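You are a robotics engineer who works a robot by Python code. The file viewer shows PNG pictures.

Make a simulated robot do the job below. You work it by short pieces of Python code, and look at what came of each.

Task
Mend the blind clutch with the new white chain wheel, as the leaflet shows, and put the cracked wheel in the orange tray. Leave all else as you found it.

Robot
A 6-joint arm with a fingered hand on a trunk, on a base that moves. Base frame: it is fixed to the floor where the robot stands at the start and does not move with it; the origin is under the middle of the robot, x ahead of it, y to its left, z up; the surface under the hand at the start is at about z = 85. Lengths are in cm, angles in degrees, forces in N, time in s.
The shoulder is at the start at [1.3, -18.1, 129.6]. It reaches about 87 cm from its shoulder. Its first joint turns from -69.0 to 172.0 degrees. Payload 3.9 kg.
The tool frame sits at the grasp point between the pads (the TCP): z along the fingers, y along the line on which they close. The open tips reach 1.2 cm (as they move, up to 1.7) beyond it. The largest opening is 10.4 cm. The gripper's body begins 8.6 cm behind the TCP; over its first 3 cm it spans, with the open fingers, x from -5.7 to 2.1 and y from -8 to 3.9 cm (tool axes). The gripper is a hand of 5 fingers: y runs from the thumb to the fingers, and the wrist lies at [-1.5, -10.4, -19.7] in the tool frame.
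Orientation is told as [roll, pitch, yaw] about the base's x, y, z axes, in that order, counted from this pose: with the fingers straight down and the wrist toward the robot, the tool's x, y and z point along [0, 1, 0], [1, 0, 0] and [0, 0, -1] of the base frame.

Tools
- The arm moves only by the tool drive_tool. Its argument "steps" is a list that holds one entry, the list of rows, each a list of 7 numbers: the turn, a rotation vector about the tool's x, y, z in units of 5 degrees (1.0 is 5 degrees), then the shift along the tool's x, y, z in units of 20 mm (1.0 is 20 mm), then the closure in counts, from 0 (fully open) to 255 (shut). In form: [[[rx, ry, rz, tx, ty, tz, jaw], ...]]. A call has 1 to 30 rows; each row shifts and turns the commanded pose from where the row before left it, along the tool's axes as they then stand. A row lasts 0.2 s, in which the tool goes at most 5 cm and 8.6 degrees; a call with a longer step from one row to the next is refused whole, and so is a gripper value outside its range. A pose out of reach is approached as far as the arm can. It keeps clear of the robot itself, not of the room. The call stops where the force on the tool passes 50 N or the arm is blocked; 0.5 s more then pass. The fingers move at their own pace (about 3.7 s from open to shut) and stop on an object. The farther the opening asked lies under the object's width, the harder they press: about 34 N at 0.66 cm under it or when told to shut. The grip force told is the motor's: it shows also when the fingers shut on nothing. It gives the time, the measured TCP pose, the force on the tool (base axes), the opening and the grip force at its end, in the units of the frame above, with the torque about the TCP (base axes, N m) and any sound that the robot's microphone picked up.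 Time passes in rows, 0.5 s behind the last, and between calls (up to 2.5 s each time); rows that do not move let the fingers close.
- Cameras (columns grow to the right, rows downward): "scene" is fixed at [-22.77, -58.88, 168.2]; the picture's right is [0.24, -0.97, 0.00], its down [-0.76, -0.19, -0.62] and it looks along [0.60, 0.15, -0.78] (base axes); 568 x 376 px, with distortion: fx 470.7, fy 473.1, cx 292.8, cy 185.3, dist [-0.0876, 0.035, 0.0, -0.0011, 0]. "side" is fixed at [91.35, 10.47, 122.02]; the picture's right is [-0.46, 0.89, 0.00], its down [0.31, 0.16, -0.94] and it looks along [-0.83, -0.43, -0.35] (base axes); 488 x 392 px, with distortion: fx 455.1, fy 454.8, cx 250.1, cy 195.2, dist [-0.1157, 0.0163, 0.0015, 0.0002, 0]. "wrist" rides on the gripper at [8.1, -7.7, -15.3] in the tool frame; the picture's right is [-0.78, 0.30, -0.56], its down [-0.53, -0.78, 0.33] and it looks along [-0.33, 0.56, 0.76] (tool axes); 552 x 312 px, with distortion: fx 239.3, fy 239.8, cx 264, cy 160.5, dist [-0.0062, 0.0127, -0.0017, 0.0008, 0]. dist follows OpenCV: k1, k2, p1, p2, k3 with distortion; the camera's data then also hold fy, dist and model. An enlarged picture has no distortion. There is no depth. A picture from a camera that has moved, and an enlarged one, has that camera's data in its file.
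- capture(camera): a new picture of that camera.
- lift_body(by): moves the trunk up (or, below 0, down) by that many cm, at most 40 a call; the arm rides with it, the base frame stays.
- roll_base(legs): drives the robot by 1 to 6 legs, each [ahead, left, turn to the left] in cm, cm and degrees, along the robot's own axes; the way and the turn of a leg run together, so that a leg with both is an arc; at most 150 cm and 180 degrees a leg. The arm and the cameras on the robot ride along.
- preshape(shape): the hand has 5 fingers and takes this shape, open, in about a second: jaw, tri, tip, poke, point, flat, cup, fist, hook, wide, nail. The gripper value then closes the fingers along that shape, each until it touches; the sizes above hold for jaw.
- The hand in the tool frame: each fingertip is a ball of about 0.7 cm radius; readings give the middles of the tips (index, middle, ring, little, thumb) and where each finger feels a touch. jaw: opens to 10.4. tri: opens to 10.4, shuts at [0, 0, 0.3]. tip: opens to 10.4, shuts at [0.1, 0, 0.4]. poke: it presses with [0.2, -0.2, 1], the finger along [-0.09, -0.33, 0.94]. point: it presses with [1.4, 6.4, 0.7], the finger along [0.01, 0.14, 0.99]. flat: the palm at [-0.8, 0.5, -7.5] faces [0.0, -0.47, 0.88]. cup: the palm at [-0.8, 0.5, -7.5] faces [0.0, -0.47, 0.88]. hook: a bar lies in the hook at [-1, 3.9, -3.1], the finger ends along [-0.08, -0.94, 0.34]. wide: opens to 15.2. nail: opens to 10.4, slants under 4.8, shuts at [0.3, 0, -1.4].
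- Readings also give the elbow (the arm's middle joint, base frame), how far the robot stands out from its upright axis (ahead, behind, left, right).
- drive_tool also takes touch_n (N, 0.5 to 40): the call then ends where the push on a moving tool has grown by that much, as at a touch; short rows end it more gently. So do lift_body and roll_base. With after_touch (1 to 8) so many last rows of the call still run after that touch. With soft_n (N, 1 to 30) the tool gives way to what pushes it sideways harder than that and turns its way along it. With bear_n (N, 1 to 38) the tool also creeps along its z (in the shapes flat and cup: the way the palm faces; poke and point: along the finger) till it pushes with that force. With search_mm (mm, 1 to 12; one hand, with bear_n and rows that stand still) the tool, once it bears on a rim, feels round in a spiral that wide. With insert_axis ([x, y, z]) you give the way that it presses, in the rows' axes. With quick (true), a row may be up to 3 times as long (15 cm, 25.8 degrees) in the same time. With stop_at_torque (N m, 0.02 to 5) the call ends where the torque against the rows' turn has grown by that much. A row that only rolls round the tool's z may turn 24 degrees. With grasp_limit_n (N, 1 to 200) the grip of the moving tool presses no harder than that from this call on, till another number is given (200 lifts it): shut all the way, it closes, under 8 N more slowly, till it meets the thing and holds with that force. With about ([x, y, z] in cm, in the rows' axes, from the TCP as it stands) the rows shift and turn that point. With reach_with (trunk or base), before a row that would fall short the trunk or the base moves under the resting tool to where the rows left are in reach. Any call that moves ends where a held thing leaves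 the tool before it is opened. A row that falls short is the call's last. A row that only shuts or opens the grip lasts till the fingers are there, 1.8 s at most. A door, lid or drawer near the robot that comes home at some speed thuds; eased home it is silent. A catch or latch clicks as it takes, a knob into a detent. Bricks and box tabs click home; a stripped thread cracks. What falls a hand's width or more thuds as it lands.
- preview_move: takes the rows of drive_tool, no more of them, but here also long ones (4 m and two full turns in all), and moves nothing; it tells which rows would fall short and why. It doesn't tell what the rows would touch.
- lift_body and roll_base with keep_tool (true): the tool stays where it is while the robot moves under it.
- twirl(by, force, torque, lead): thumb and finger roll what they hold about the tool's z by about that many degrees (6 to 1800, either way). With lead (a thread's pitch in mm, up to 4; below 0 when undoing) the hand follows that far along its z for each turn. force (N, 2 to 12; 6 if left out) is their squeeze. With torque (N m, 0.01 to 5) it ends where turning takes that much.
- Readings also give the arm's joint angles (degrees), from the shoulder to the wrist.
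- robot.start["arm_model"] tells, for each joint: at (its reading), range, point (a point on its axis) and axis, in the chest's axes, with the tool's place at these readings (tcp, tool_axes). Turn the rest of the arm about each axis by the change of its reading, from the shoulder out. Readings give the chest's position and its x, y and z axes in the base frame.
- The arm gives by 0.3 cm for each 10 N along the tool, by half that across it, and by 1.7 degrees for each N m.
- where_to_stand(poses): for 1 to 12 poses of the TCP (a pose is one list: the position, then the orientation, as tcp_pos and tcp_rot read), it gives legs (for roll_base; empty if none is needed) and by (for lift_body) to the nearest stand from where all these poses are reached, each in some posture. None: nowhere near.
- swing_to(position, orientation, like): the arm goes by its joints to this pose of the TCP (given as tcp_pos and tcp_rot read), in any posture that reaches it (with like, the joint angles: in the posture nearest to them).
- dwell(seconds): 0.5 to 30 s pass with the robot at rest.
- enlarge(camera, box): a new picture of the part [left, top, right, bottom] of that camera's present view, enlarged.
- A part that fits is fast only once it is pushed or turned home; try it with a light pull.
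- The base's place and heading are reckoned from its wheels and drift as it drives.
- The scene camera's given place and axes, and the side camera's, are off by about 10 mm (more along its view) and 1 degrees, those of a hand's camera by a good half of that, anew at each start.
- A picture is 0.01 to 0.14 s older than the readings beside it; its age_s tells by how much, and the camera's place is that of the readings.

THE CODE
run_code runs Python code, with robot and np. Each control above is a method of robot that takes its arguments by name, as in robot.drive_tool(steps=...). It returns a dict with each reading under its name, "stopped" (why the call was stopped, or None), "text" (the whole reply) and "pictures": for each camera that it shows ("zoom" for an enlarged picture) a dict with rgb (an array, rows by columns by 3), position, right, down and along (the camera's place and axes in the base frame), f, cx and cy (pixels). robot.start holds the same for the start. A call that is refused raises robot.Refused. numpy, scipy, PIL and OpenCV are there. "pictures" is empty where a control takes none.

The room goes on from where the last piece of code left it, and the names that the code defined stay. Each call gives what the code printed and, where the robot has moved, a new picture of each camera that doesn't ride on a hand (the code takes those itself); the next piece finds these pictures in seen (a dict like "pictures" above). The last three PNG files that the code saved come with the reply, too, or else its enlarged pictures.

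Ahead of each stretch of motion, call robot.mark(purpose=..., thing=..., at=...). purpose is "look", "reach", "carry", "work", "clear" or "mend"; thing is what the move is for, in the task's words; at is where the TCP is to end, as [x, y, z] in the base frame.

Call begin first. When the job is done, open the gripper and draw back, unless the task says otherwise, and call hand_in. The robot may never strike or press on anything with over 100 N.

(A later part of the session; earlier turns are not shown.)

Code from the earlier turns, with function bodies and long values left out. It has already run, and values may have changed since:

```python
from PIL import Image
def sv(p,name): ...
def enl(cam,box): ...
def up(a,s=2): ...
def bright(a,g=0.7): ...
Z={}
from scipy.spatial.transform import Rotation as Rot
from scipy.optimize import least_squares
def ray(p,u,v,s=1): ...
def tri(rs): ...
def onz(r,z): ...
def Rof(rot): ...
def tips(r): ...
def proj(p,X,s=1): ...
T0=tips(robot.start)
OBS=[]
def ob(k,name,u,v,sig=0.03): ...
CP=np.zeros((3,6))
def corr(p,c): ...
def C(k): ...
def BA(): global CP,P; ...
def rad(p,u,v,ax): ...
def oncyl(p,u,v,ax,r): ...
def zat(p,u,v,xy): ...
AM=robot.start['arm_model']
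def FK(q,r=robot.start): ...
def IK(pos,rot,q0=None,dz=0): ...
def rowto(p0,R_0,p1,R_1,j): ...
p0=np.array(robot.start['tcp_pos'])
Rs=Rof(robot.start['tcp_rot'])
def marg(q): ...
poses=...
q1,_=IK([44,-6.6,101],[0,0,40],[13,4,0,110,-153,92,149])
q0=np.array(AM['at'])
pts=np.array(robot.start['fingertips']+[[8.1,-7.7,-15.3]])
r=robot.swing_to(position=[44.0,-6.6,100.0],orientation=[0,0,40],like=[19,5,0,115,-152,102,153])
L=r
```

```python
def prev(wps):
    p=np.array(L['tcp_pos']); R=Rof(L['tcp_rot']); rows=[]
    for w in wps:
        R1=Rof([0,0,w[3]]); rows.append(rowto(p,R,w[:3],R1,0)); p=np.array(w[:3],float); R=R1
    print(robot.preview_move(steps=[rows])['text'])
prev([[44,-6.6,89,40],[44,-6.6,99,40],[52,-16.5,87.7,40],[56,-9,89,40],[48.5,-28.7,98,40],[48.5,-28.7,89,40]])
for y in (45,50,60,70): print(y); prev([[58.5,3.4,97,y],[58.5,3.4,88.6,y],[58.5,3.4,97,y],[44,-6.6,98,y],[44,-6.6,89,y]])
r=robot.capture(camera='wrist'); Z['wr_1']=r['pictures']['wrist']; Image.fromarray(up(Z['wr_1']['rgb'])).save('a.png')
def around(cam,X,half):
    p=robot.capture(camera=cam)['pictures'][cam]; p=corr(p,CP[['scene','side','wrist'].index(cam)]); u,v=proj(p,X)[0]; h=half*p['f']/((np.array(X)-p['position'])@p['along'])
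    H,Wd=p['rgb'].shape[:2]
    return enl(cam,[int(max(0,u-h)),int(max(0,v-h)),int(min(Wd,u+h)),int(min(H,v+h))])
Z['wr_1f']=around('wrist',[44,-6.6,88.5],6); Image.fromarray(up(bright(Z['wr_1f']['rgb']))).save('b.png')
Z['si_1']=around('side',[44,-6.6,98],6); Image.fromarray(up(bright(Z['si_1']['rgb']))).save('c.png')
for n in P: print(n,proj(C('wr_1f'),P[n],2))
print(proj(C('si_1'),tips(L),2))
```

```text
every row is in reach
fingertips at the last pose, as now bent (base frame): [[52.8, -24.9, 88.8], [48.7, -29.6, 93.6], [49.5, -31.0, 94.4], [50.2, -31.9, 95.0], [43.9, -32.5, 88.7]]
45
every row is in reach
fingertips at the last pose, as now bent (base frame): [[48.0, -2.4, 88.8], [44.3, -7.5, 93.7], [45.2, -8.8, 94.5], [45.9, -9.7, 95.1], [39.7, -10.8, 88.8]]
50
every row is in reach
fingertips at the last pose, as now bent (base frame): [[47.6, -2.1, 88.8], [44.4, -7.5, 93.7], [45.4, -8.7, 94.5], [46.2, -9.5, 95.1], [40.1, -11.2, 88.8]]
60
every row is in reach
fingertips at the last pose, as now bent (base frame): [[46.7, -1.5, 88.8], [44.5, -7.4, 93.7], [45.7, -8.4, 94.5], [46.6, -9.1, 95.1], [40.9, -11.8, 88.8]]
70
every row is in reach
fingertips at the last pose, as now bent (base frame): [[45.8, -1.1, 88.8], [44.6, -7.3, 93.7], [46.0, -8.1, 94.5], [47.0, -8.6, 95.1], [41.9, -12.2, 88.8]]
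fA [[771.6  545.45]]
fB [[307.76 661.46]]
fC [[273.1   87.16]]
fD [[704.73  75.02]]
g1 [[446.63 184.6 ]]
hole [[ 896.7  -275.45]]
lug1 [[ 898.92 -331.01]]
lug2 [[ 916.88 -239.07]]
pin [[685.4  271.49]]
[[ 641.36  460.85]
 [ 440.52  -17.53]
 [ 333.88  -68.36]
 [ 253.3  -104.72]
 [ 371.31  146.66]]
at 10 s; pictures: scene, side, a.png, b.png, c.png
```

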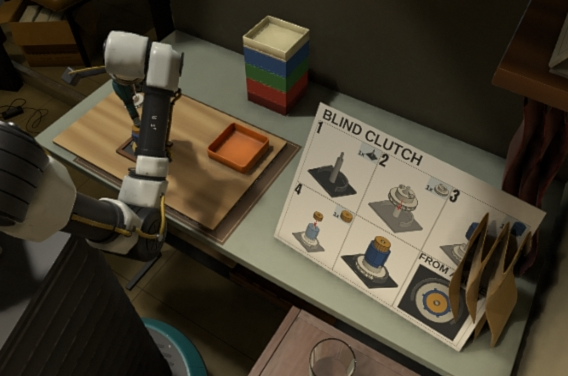

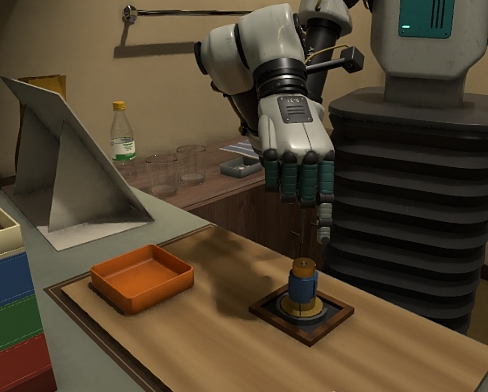

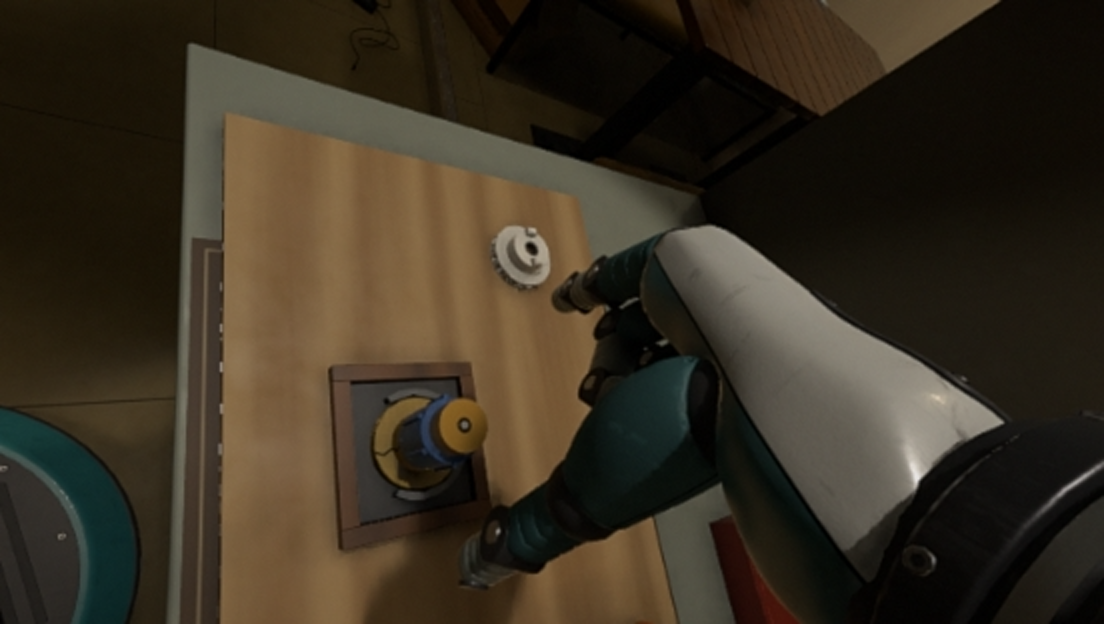

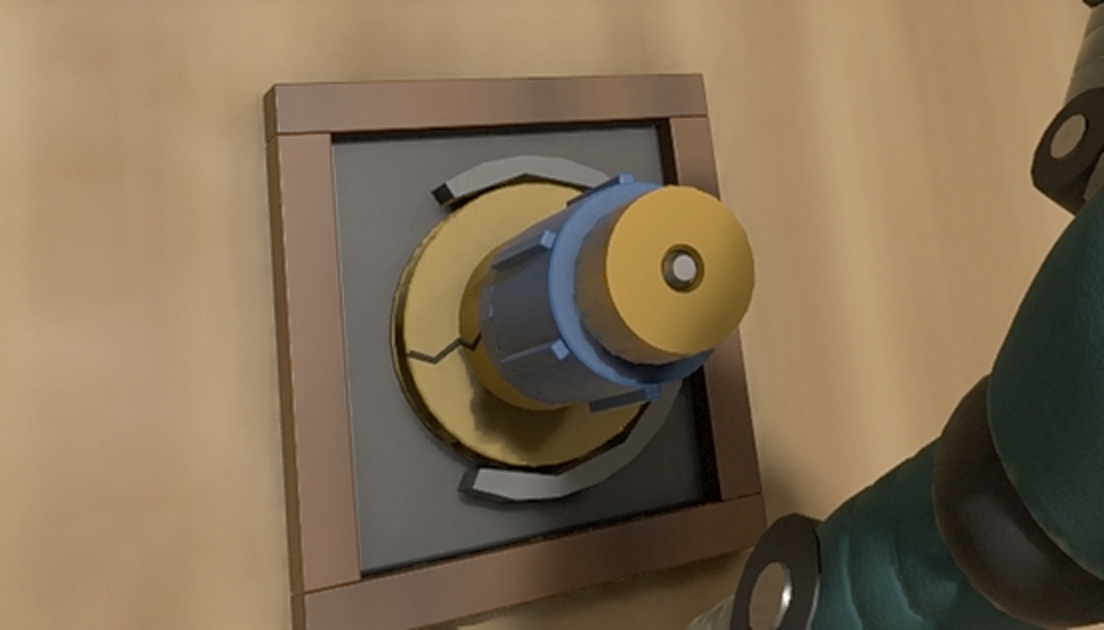

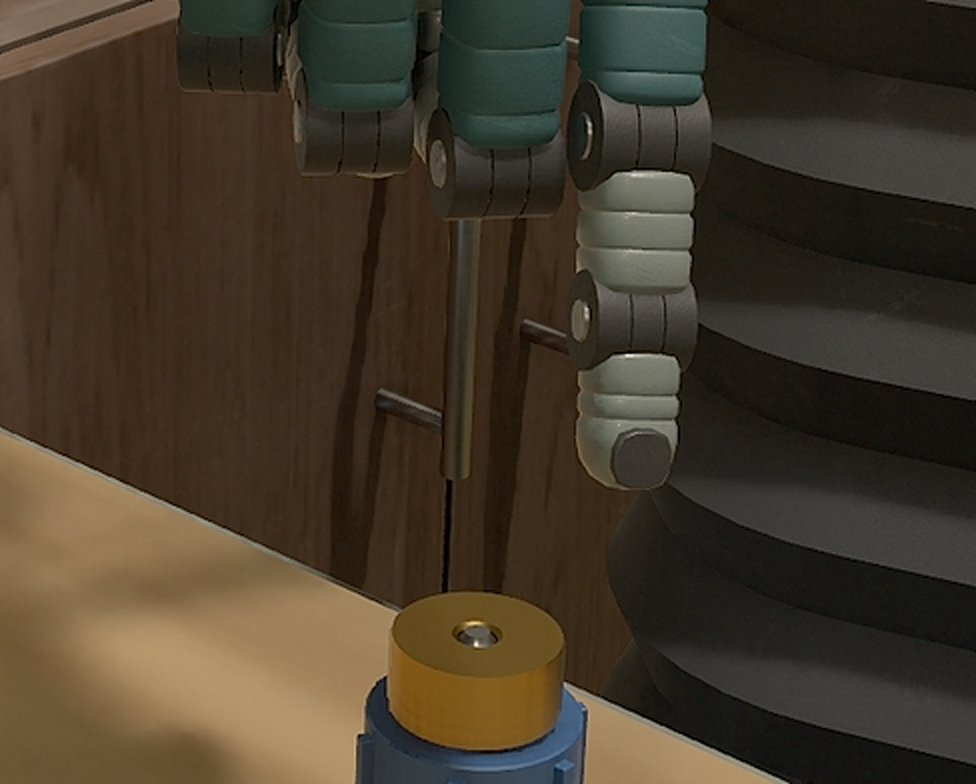

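```python
for n,u,v in [('pin',684,267),('fC',274,85),('fD',702,73),('g1',444,183)]: ob('wr_1f',n,u,v)
ob('si_1',tips(L)[0],627,440,.15)
Z['wr_1w']=enl('wrist',[236,104,286,154]); Image.fromarray(up(bright(Z['wr_1w']['rgb']))).save('a.png')
BA()
for n in ('hole','lug1','lug2'): print(n,proj(C('wr_1w'),P[n],2))
```

```text
cost 9.499602072858092 52
[[-0.07 -0.46 -0.22  0.53  0.5  -0.23]
 [ 0.15  0.08  0.94 -0.38  0.17  0.29]
 [-0.17  0.19 -0.69 -0.02 -0.01  0.1 ]]
fA [ 46.97 -12.66  87.19] [0.07 0.05 0.1 ]
fB [38.17 -9.96 87.19] [0.06 0.05 0.1 ]
fC [41.15 -0.35 87.19] [0.07 0.06 0.11]
fD [49.97 -3.08 87.19] [0.08 0.07 0.1 ]
g1 [43.35 -3.3  87.62] [0.07 0.06 0.11]
hole [58.62  3.54 88.62] [0.21 0.17 0.27]
lug1 [59.08  4.84 89.09] [0.2  0.17 0.26]
lug2 [58.28  2.32 89.09] [0.2  0.16 0.25]
pin [44.08 -6.51 93.75] [0.06 0.05 0.09]
hole [[618.74 249.64]]
lug1 [[623.18 136.05]]
lug2 [[659.92 323.83]]
at 10 s; pictures: a.png
```

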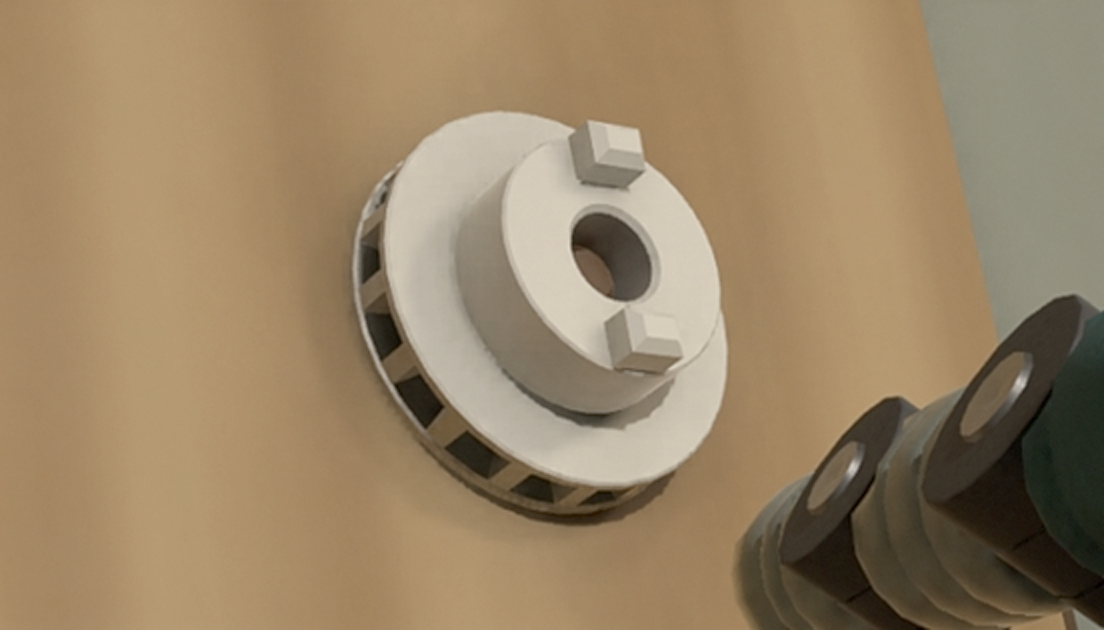

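```python
for n,u,v in [('hole',616,253),('lug1',618,139),('lug2',656,326)]: ob('wr_1w',n,u,v)
BA(); AX=P['pin'][:2].copy()
JAW=0
def cnt(w): return int(round(255*(1-w/10.4)))
def brief(r):
    print({k:r[k] for k in r if k not in('pictures','text','elbow','trunk travel left (down, up)','robot x, y, heading','stands out','chest position','chest axes','shape')})
def path(wps,step=3.0,astep=7,frm=None):
    """wps: (pos,yaw,jaw[,step])"""
    p=np.array(L['tcp_pos']) if frm is None else np.array(frm[0],float); R=Rof(L['tcp_rot']) if frm is None else Rof(frm[1]); rows=[]
    for w in wps:
        p1=np.array(w[0],float); R1=Rof([0,0,w[1]] if np.isscalar(w[1]) else w[1]); st=w[3] if len(w)>3 else step
        rv=Rot.from_matrix(R.T@R1).as_rotvec(); n=int(max(1,np.ceil(np.linalg.norm(p1-p)/st),np.ceil(np.degrees(np.linalg.norm(rv))/astep)))
        pa,Ra=p,R
        for i in range(1,n+1):
            pb=p+(p1-p)*i/n; Rb=R@Rot.from_rotvec(rv*i/n).as_matrix(); rows.append([float(a) for a in rowto(pa,Ra,pb,Rb,w[2])]); pa,Ra=pb,Rb
        p,R=p1,R1
    return rows
def run(rows,**kw):
    global L,JAW
    L=robot.drive_tool(steps=[rows],**kw); JAW=rows[-1][6]; brief(L); return L
def still(j,n=1): return [[0,0,0,0,0,0,j]]*n
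run(path([([*AX,93.55],40,cnt(4.4),0.8)]))
def views(X,h=4,cams=('wrist','side'),tag='x'):
    for c,f in zip(cams,'abc'):
        k=c[:2]+'_'+tag; Z[k]=around(c,X,h); Image.fromarray(up(bright(Z[k]['rgb']))).save(f+'.png')
views([*AX,93],4,tag='2')
print(proj(C('wr_2'),P['pin'],2),proj(C('wr_2'),tips(L)[[0,4]],2),proj(C('si_2'),tips(L)[[0,4]],2))
```

```text
cost 10.239806128151491 58
[[-0.15 -0.54 -0.26  0.48  0.55 -0.24]
 [ 0.16  0.09  0.92 -0.38  0.16  0.34]
 [-0.23  0.19 -0.74 -0.03  0.13  0.07]]
fA [ 46.98 -12.67  87.17] [0.07 0.05 0.1 ]
fB [38.18 -9.97 87.17] [0.05 0.05 0.1 ]
fC [41.16 -0.36 87.17] [0.07 0.06 0.1 ]
fD [49.99 -3.09 87.17] [0.08 0.06 0.1 ]
g1 [43.35 -3.31 87.59] [0.07 0.06 0.1 ]
hole [58.65  3.53 88.57] [0.14 0.1  0.14]
lug1 [59.13  4.86 89.  ] [0.13 0.1  0.13]
lug2 [58.34  2.34 89.  ] [0.13 0.1  0.13]
pin [44.09 -6.51 93.73] [0.06 0.05 0.08]
{'stopped': None, 'clock': 11.8, 'tcp_pos': [44.06, -6.31, 93.56], 'tcp_rot': [0.0, 0.0, 40.0], 'ft_force': [0.5, 0.1, -0.3], 'moment': [-0.01, -0.02, 0.02], 'width': 4.23, 'gripper_force': 0.1, 'fingertips': [[-0.06, 2.84, 0.4], [-0.89, -0.36, -4.71], [-2.5, -0.8, -5.64], [-3.58, -0.77, -6.23], [0.01, -2.98, 0.26]], 'joint angles': [12.5, 3.6, 0.0, 110.1, -153.9, 91.3, 148.1], "joints allow a turn about the tool's z of": [10.0, -60.0]}
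[[591.4  306.42]] [[620.28 123.59]
 [488.43 523.78]] [[606.24 527.81]
 [427.72 236.67]]
at 12 s; pictures: scene, side, a.png, b.png
```

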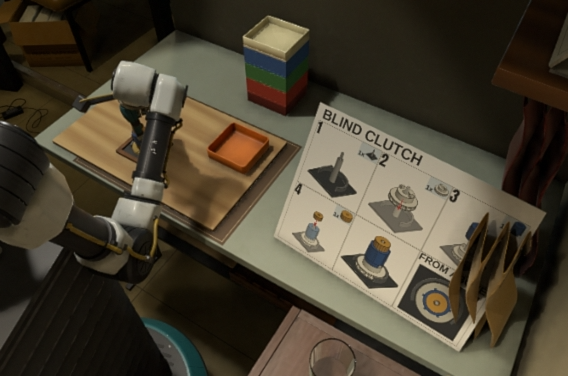

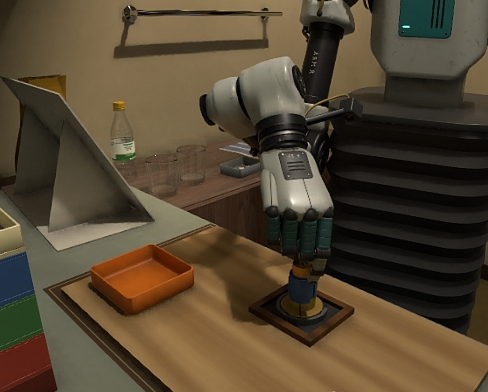

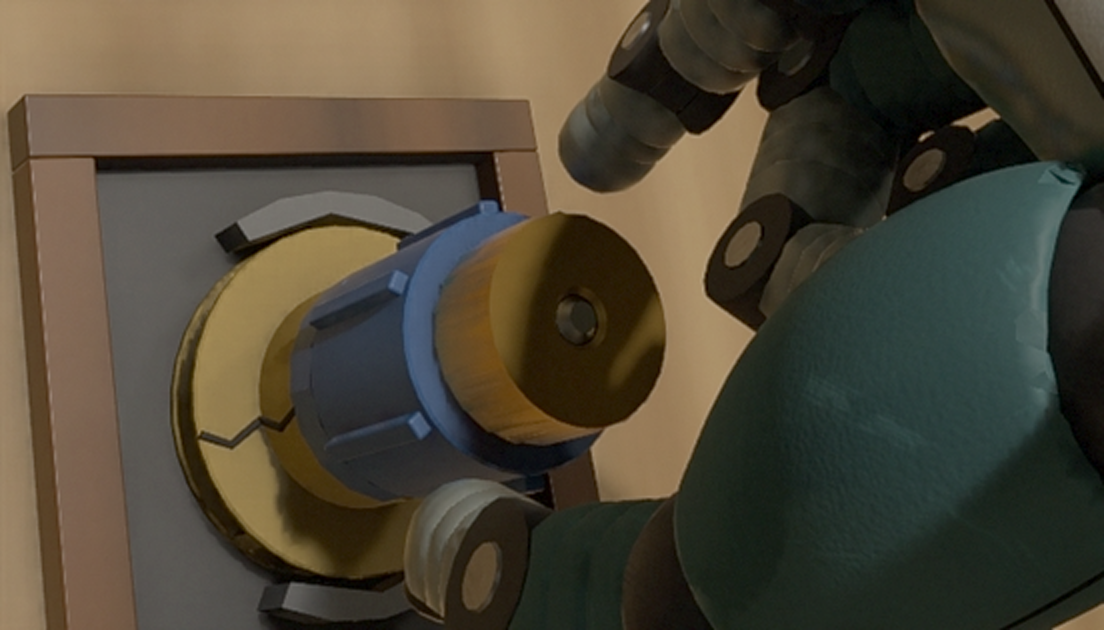

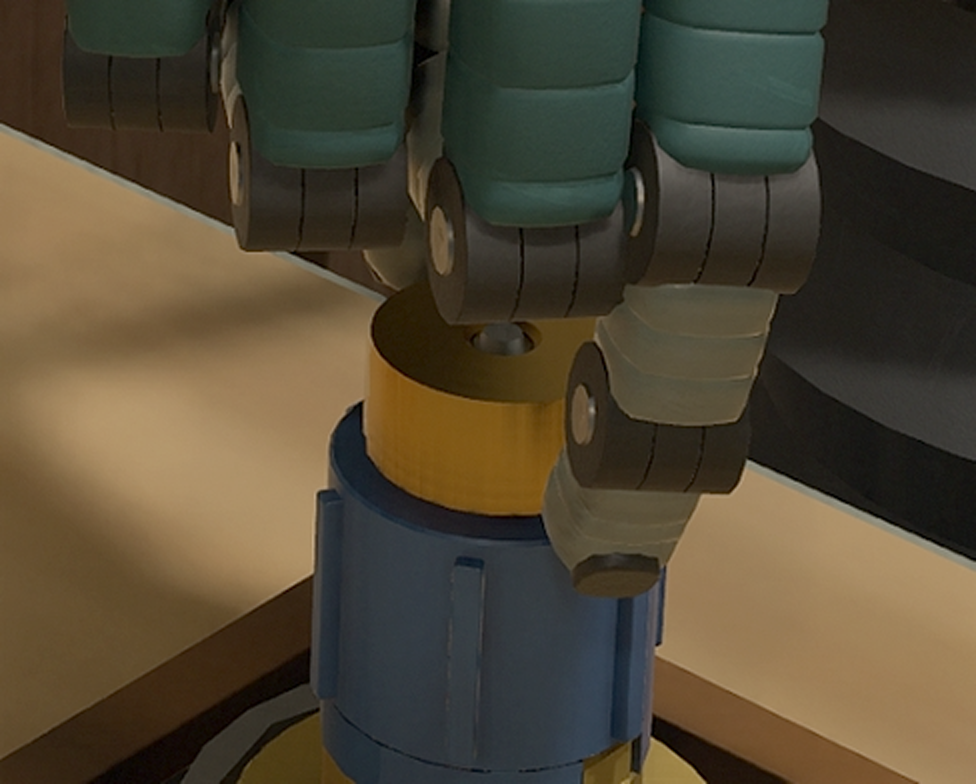

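```python
def shiftfit(k,obs):
    p=C(k)
    s=least_squares(lambda d: np.concatenate([proj(p,P[n]+d,2)[0]-uv for n,uv in obs.items()]),np.zeros(3)); return s.x,s.fun
print(shiftfit('wr_2',dict(pin=(580,319),fC=(26,95),fD=(528,100),g1=(236,222))))
X=onz(ray(C('wr_2'),580,319,2),93.73); print(X, Rof(L['tcp_rot']).T@(X-L['tcp_pos']))
print(Rof(L['tcp_rot']).T@(Z['wr_2']['position']-L['tcp_pos']), Rof([-0.1,0.1,39.9]).T@(Z['wr_1f']['position']-[44.08,-6.61,100]), Rs.T@(Z['wr_c']['position']-p0))
print(FK(L['joint angles'],L)[0], L['text'])
```

```text
(array([ 0.1 , -0.09, -0.42]), array([ 0.69, -2.09, -1.2 ,  1.84, -0.19,  0.29,  0.54,  0.43]))
[43.85 -6.59 93.73] [-0.08 -0.34 -0.17]
[  8.04  -7.72 -15.03] [  8.16  -7.79 -15.35] [  8.18  -7.46 -15.32]
[44.04 -6.08 93.69] clock: 11.8
tcp_pos: [44.06, -6.31, 93.56]
tcp_rot: [0.0, 0.0, 40.0]
ft_force: [0.5, 0.1, -0.3]
moment: [-0.01, -0.02, 0.02]
width: 4.23
gripper_force: 0.1
shape: tip
fingertips: [[-0.06, 2.84, 0.4], [-0.89, -0.36, -4.71], [-2.5, -0.8, -5.64], [-3.58, -0.77, -6.23], [0.01, -2.98, 0.26]]
joint angles: [12.5, 3.6, 0.0, 110.1, -153.9, 91.3, 148.1]
elbow: [11.09, -20.31, 97.98]
joints allow a turn about the tool's z of: [10.0, -60.0]
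trunk travel left (down, up): [-39.8, 5.9]
robot x, y, heading: [0.56, 0.18, 0.0]
stands out: [49.8, 28.4, 28.4, 28.4]
chest position: [-2.57, -0.21, 129.56]
chest axes: [[0.9999, 0.0, -0.0108], [0.0, 1.0, 0.0018], [0.0108, -0.0018, 0.9999]]
at 12 s; pictures: none, as the robot has not moved
```

```python
ST={}
def stop(name,r,pic,cmd=None): ST[name]=dict(p=np.array(r['tcp_pos']),R=Rof(r['tcp_rot']),pic=pic,cmd=cmd,tips=np.array(r['fingertips']))
stop('0',robot.start,Z['wr_c'])
stop('1',dict(tcp_pos=[44.08,-6.61,100],tcp_rot=[-.1,.1,39.9],fingertips=[[0.14,5.86,0.19],[0]*3,[0]*3,[0]*3,[-0.03,-5.99,0.18]]),Z['wr_1f'],[44,-6.6,100])
stop('2',L,Z['wr_2'],[44.01,-6.5,93.55])
Mof=lambda p: np.c_[p['right'],p['down'],p['along']]
MR=Rot.from_matrix([s['R'].T@Mof(s['pic']) for s in ST.values()]).mean().as_matrix(); MP=np.array([8.1,-7.7,-15.3])
O2=[]
key={id(v):k for k,v in Z.items()}
for cam,p,n,u,v,s in OBS:
    k=key[id(p)]; st='1' if k[3]=='1' else '0'
    if not isinstance(n,str): n=0 if st=='1' else int(np.argmin(np.linalg.norm(T0-n,axis=1))); s=.1
    O2.append((k,st,n,u,v,s))
for n,uv in dict(pin=(580,319),fC=(26,95),fD=(528,100),g1=(236,222)).items(): O2.append(('wr_2','2',n,*uv,.03))
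O2+=[('wr_2','2',0,605,145,.08),('wr_2','2',4,462,538,.12),('si_2','2',0,606,528,.1),('si_2','2',4,426,232,.1)]
def wcam(p,tp,tR,c):
    q=dict(p); q['position']=tp+tR@MP; q['right'],q['down'],q['along']=(tR@MR).T; return corr(q,c)
def BA2():
    global CP,P,TP
    names=sorted(P); sn=list(ST); n0=18+6*len(sn)
    sg=np.array([[.6,.6,1,.6,.6,.6]]*2+[[.35,.35,.55,.35,.35,.35]])
    def un(x):
        d=x[18:n0].reshape(-1,6)
        return x[:18].reshape(3,6),{k:(ST[k]['p']+e[:3],Rot.from_rotvec(np.radians(e[3:])).as_matrix()@ST[k]['R']) for k,e in zip(sn,d)},dict(zip(names,x[n0:].reshape(-1,3))),d
    def f(x,v=False):
        cp,tp,P,d=un(x); res=list((cp/sg).ravel())+list((d/.1).ravel())
        for k in sn:
            res+=list((tp[k][0]+tp[k][1]@MP-ST[k]['pic']['position'])/.11)
            if ST[k]['cmd'] is not None: res+=list((tp[k][0]-ST[k]['cmd'])/.1)
        for k,st,n,u,w,s in O2:
            cam={'sc':0,'si':1,'wr':2}[k[:2]]; p=Z[k]
            q=wcam(p,*tp[st],cp[2]) if cam==2 else corr(p,cp[cam]); X=P[n] if isinstance(n,str) else tp[st][0]+tp[st][1]@ST[st]['tips'][n]
            e=(proj(q,X,2)[0]-[u,w])/2/p['f']*((X-q['position'])@q['along']); res+=list(e/s)
            if v and np.linalg.norm(e/s)>2: print(k,n,e)
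        zs=[P[k][2] for k in('fA','fB','fC','fD')]; res+=[(z-np.mean(zs))/.02 for z in zs]
        res+=[(P['lug1'][2]-P['lug2'][2])/.02]
        return np.array(res)
    s=least_squares(f,np.r_[CP.ravel(),np.zeros(6*len(sn)),np.ravel([P[n] for n in names])]); f(s.x,True)
    CP,TP,P,_=un(s.x); sd=np.sqrt(np.diag(np.linalg.inv(s.jac.T@s.jac)))[n0:].reshape(-1,3)
    print('cost',s.cost,len(s.fun)-len(s.x)); print(CP)
    for n,d in zip(names,sd): print(n,P[n],d)
    for k in sn: print(k,TP[k][0])
BA2()
```

```text
cost 21.72932243214791 89
[[-0.17 -0.5   0.02  0.57  0.52 -0.22]
 [ 0.13  0.03  0.94 -0.52  0.16  0.26]
 [-0.17  0.03 -0.69  0.01  0.16  0.06]]
fA [ 47.11 -12.62  87.19] [0.07 0.06 0.08]
fB [38.32 -9.92 87.19] [0.07 0.06 0.08]
fC [41.3  -0.32 87.19] [0.07 0.07 0.08]
fD [50.12 -3.05 87.19] [0.07 0.07 0.08]
g1 [43.49 -3.27 87.61] [0.06 0.06 0.08]
hole [58.75  3.55 88.63] [0.14 0.11 0.16]
lug1 [59.23  4.89 89.06] [0.13 0.11 0.15]
lug2 [58.44  2.37 89.06] [0.13 0.1  0.15]
pin [44.21 -6.47 93.74] [0.06 0.05 0.07]
0 [ 46.2  -21.18 107.2 ]
1 [ 43.98  -6.65 100.02]
2 [44.06 -6.38 93.52]
at 12 s; pictures: none, as the robot has not moved
```

```python
CMD=[np.array([44.01,-6.5,93.55]),40.]
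def go(wps,pre=[],post=[],step=3.0,**kw):
    global CMD
    r=run(pre+path(wps,step=step,frm=(CMD[0],[0,0,CMD[1]]))+post,**kw)
    if r['stopped']: CMD=[np.array(r['tcp_pos']),r['tcp_rot'][2]]
    else: CMD=[np.array(wps[-1][0],float),wps[-1][1]]
    return r
AX=np.array([44.16,-6.54])
go([([*AX,93.58],40,255)],post=still(255,6),grasp_limit_n=6)
views([*AX,93],4,tag='3')
```

```text
{'stopped': None, 'clock': 13.7, 'tcp_pos': [44.3, -6.48, 93.41], 'tcp_rot': [0.0, 0.0, 39.9], 'ft_force': [-0.1, 0.7, 0.2], 'mean force': [-0.02, -0.1, 0.09], 'moment': [-0.01, 0.02, -0.02], 'width': 2.51, 'gripper_force': 6.1, 'fingertips': [[-0.06, 1.87, 0.27], [-0.88, -0.3, -5.34], [-2.49, -0.67, -6.31], [-3.65, -0.72, -6.74], [0.01, -1.94, 0.31]], 'touch': [[0.16, 1.36, 0.28], None, None, None, [-0.09, -1.34, 0.3]], 'joint angles': [12.8, 3.8, 0.0, 109.8, -153.8, 91.3, 148.1], "joints allow a turn about the tool's z of": [10.0, -60.0]}
at 14 s; pictures: scene, side, a.png, b.png
```

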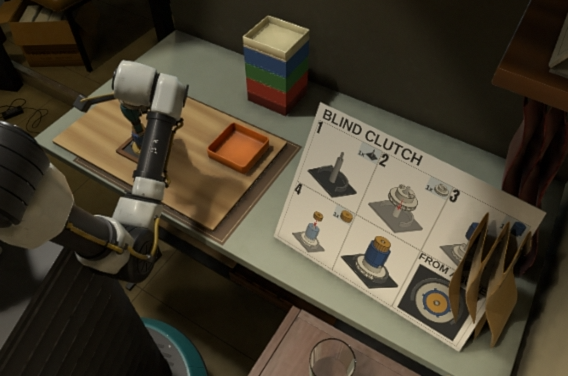

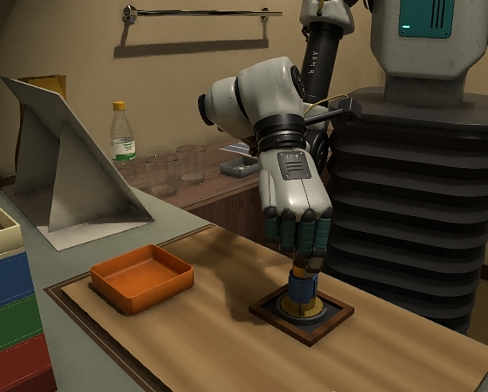

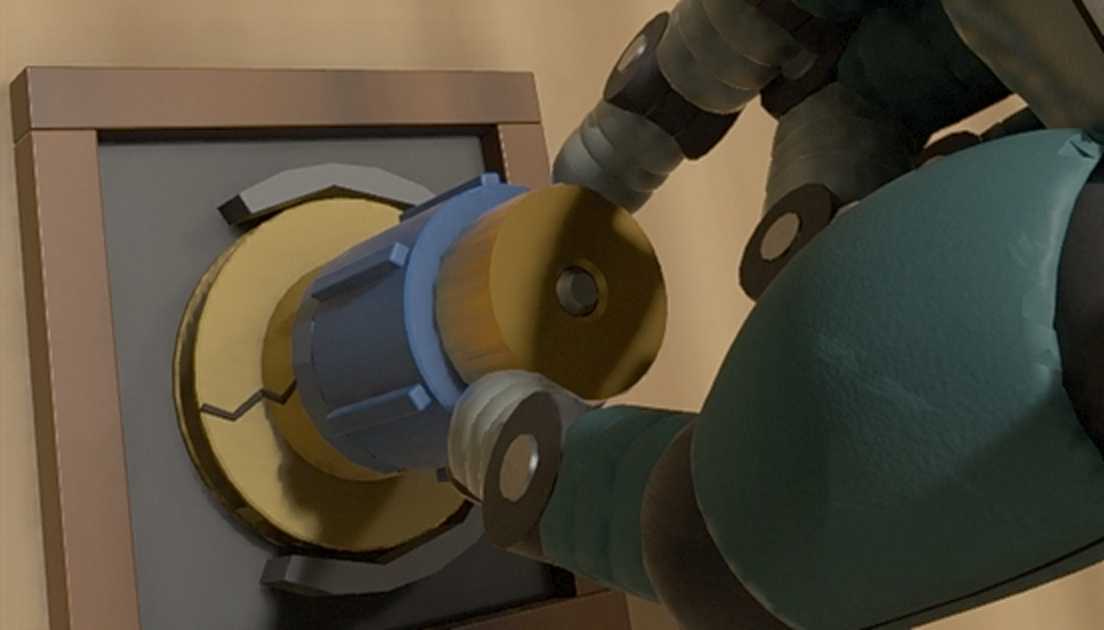

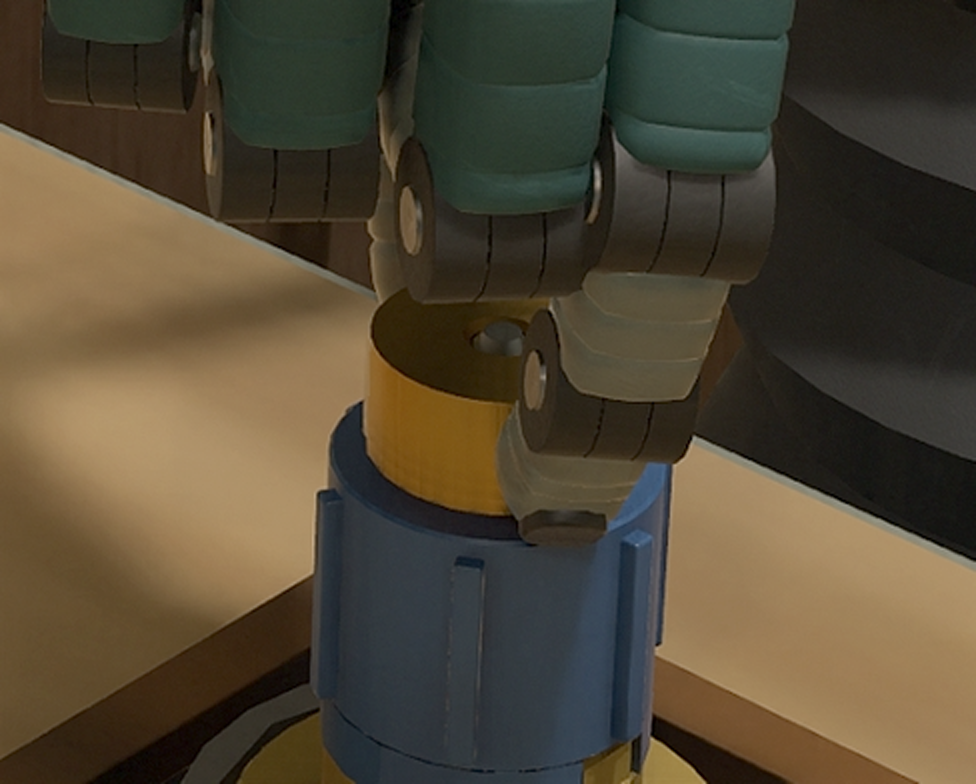

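```python
SB=[265,235,340,330]; WB=[200,135,300,235]
def snap(tag,show=True):
    Z['wr_'+tag]=enl('wrist',WB); Z['si_'+tag]=enl('side',SB)
    if show:
        Image.fromarray(up(bright(Z['wr_'+tag]['rgb'],.6))).save('a.png'); Image.fromarray(up(bright(Z['si_'+tag]['rgb'],.6))).save('b.png')
snap('n0',False)
robot.mark(purpose='work',thing='nut of the blind clutch',at=[44.2,-6.5,94.5])
L=robot.twirl(by=-360,force=8,lead=-1.0); print(L['text'])
views([*AX,93],4,tag='4')
```

```text
clock: 68.8
tcp_pos: [44.11, -6.43, 94.78]
tcp_rot: [-0.2, -0.2, 50.5]
ft_force: [0.7, 1.3, 0.8]
mean force: [0.56, 0.89, 1.53]
moment: [0.03, -0.05, -0.01]
width: 0.71
gripper_force: 5.0
shape: tip
fingertips: [[-0.03, 1.3, 0.37], [-0.81, -0.33, -5.43], [-2.47, -0.57, -6.18], [-3.64, -0.69, -6.66], [0.04, -0.99, 0.26]]
touch: [[-0.19, 1.45, 1.21], -, -, -, [0.01, -1.29, 1.12]]
joint angles: [16.0, 5.7, 0.0, 106.8, -146.6, 94.8, 140.2]
elbow: [12.81, -21.3, 98.49]
trunk travel left (down, up): [-39.8, 5.9]
robot x, y, heading: [0.56, 0.18, 0.0]
stands out: [50.4, 28.4, 28.4, 28.4]
chest position: [-2.55, -0.19, 129.56]
chest axes: [[0.9999, 0.0, -0.011], [0.0, 1.0, 0.0017], [0.011, -0.0017, 0.9999]]
fingers rolled: -220.0
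strokes: 7
stopped: the grip shut on nothing
at 69 s; pictures: scene, side, a.png, b.png
```

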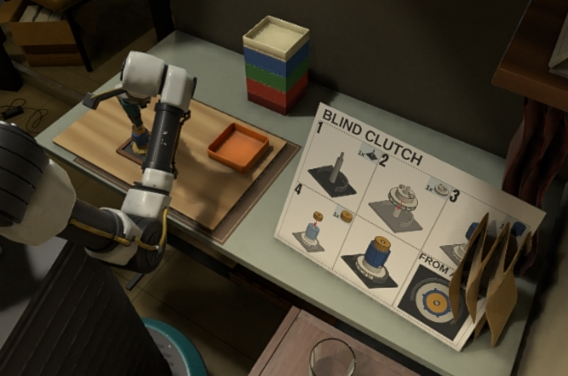

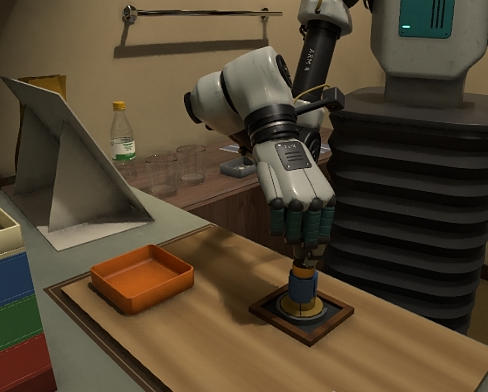

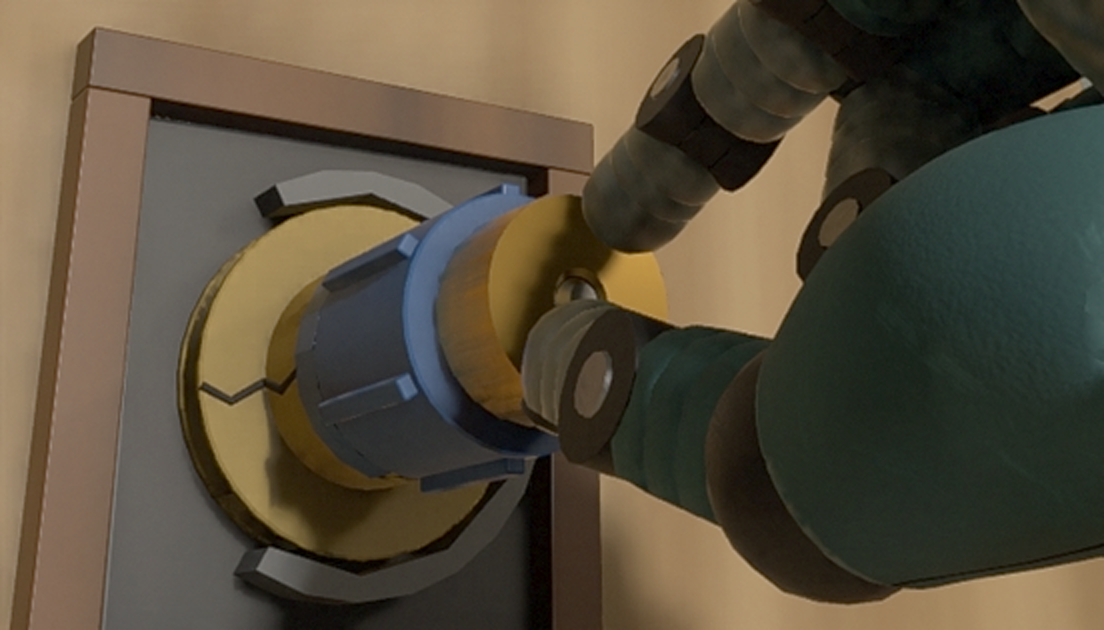

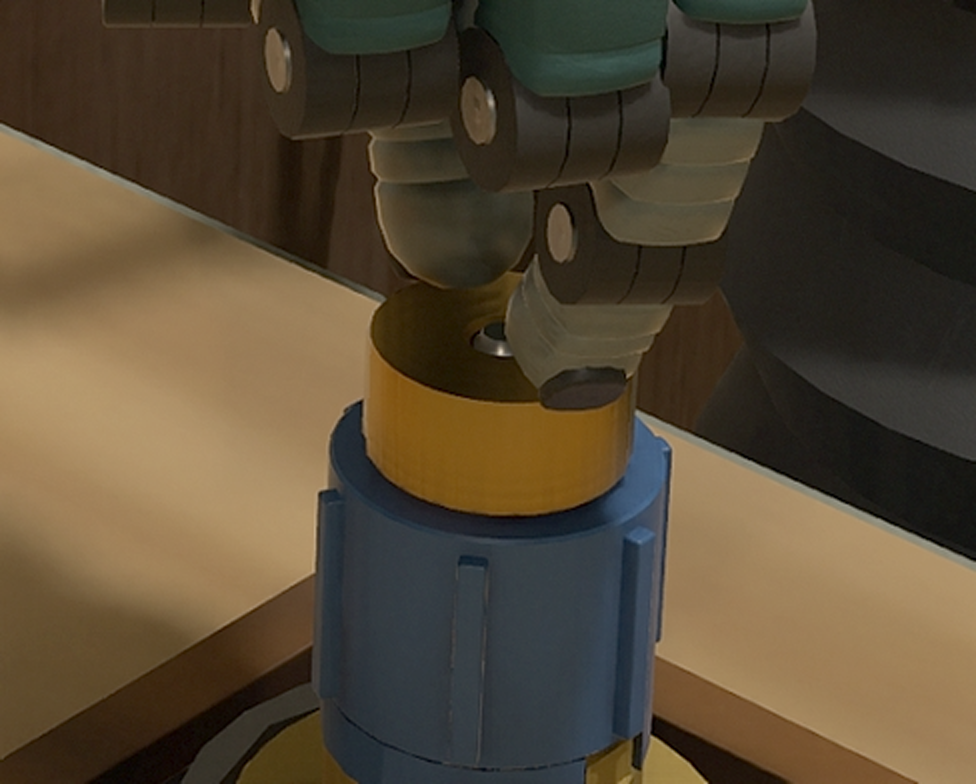

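```python
a=[up(bright(Z[k]['rgb'][130:290,160:340],.5),3) for k in('si_2','si_3','si_4')]
Image.fromarray(np.hstack(a)).save('a.png')
Image.fromarray(np.vstack([up(bright(enl('scene',[298,203,358,243])['rgb'])),up(bright(enl('scene',[385,178,425,204])['rgb']))])).save('b.png')
Image.fromarray(np.vstack([up(bright(enl('scene',[360,232,405,262])['rgb'])),up(bright(enl('scene',[415,285,460,315])['rgb']))])).save('c.png')
```

```text
at 69 s; pictures: a.png, b.png, c.png
```

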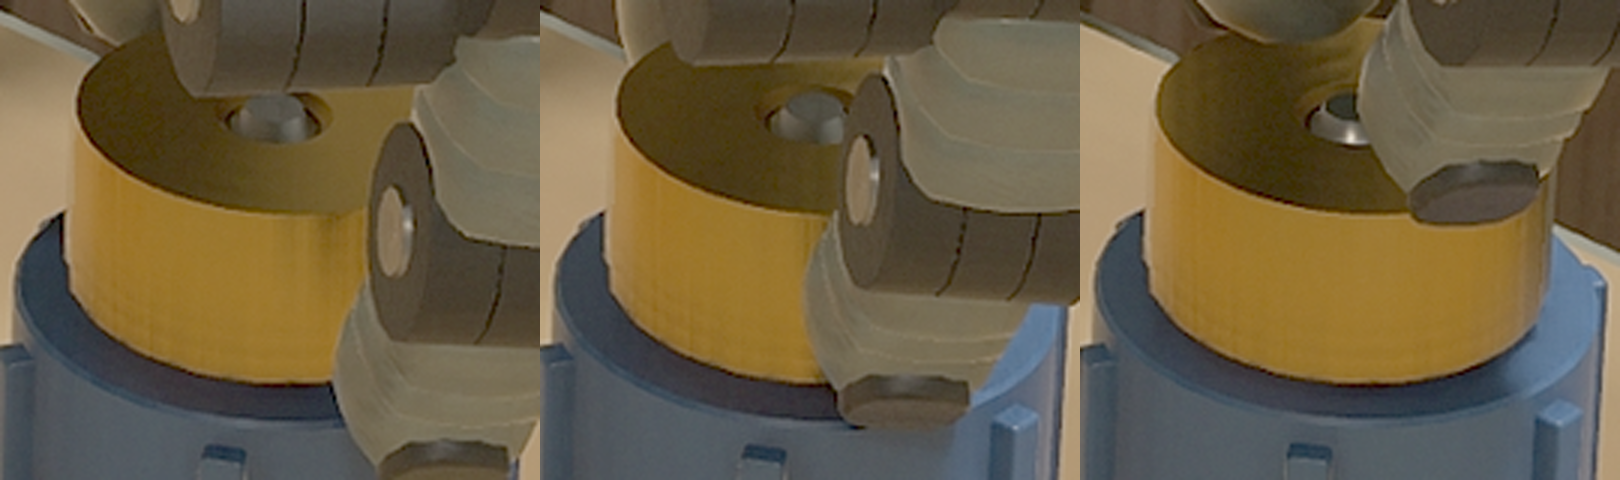

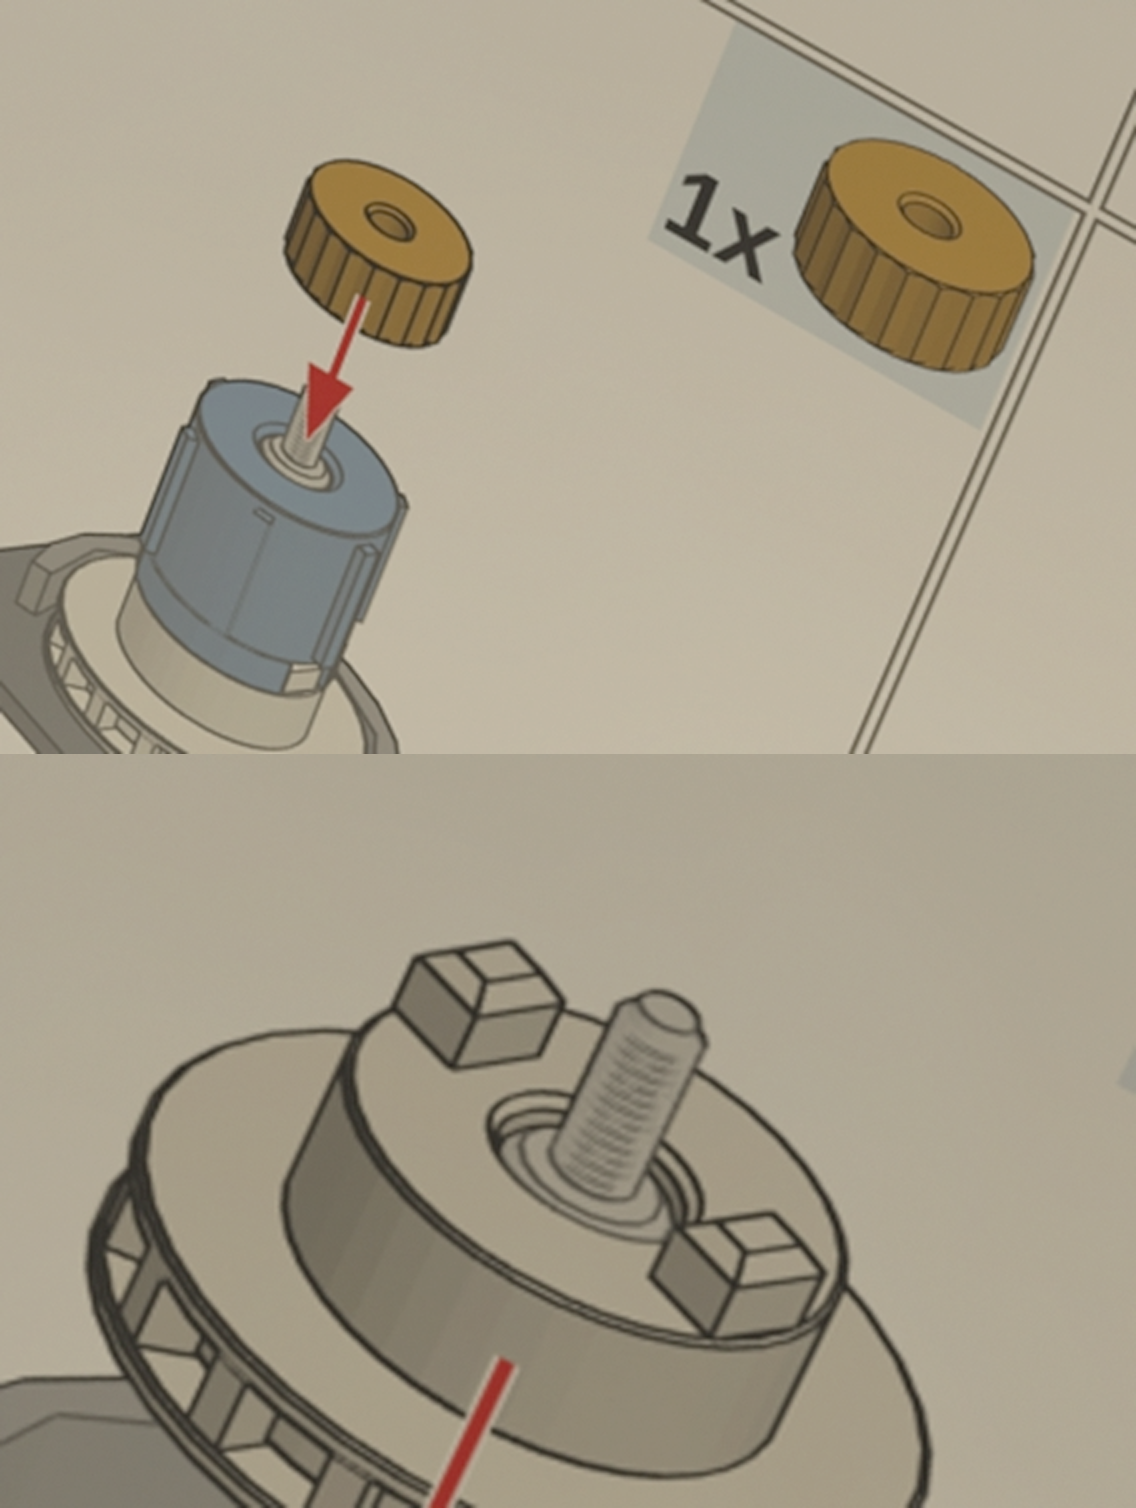

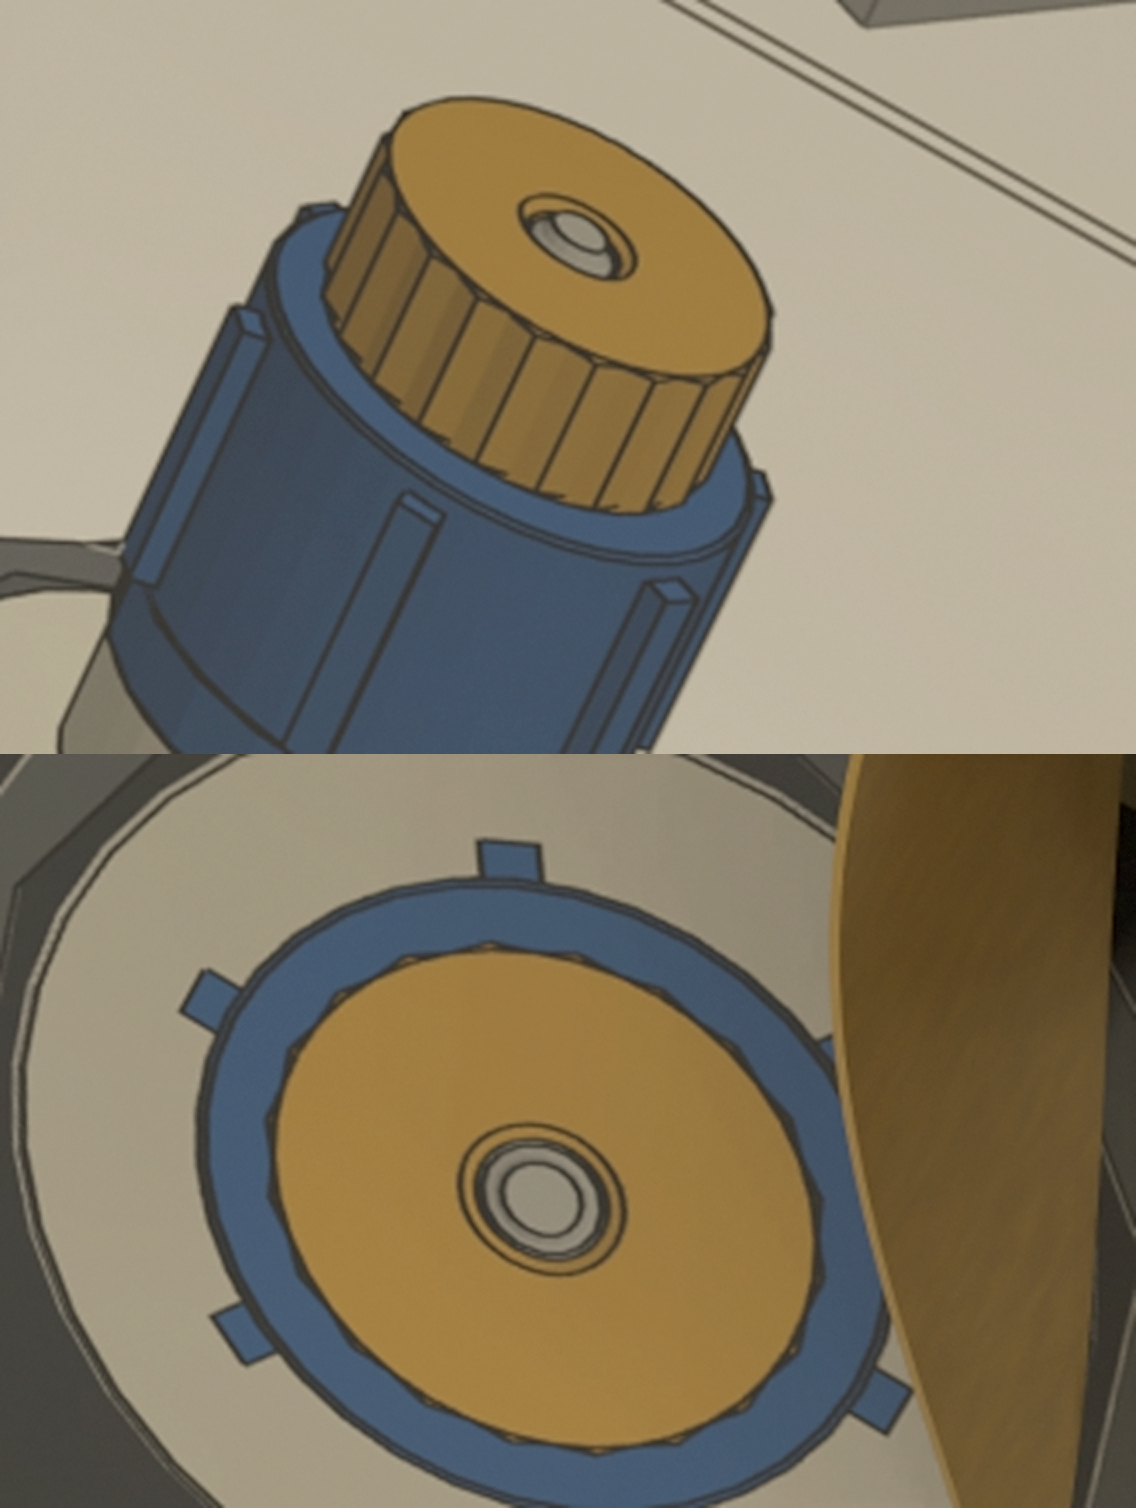

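```python
robot.mark(purpose='mend',thing='nut of the blind clutch',at=[44.2,-6.5,93.5])
CMD=[np.array([*AX,94.75]),50.5]
go([([*AX,93.5],40,cnt(3.8),0.6)],pre=still(cnt(3.8),1))
go([([*AX,93.5],40,255)],post=still(255,4),grasp_limit_n=25)
snap('n1')
```

```text
{'stopped': None, 'clock': 71.0, 'tcp_pos': [44.14, -6.6, 93.41], 'tcp_rot': [0.1, -0.3, 40.1], 'ft_force': [-0.5, 0.2, 0.2], 'moment': [0.04, 0.03, -0.03], 'width': 3.71, 'gripper_force': 0.0, 'fingertips': [[-0.02, 2.64, 0.44], [-0.8, -0.34, -4.76], [-2.46, -0.77, -5.47], [-3.59, -0.77, -6.24], [0.0, -2.7, 0.29]], 'joint angles': [12.5, 4.3, 0.0, 109.8, -152.9, 90.7, 148.0], "joints allow a turn about the tool's z of": [10.0, -60.0]}
{'stopped': None, 'clock': 73.0, 'tcp_pos': [44.18, -6.58, 93.41], 'tcp_rot': [-0.1, -0.4, 40.1], 'ft_force': [1.9, 0.5, 0.0], 'mean force': [1.1, 0.25, 0.13], 'moment': [0.03, -0.03, -0.07], 'width': 1.97, 'gripper_force': 24.8, 'fingertips': [[0.01, 1.89, 0.37], [-0.79, -0.37, -5.62], [-2.54, -0.76, -6.44], [-3.6, -0.65, -6.9], [0.1, -1.71, 0.33]], 'touch': [[0.14, 1.53, 0.35], None, None, None, [-0.01, -1.28, 0.32]], 'joint angles': [12.4, 4.3, 0.0, 109.8, -153.0, 90.6, 148.0], "joints allow a turn about the tool's z of": [10.0, -60.0]}
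at 73 s; pictures: scene, side, a.png, b.png
```

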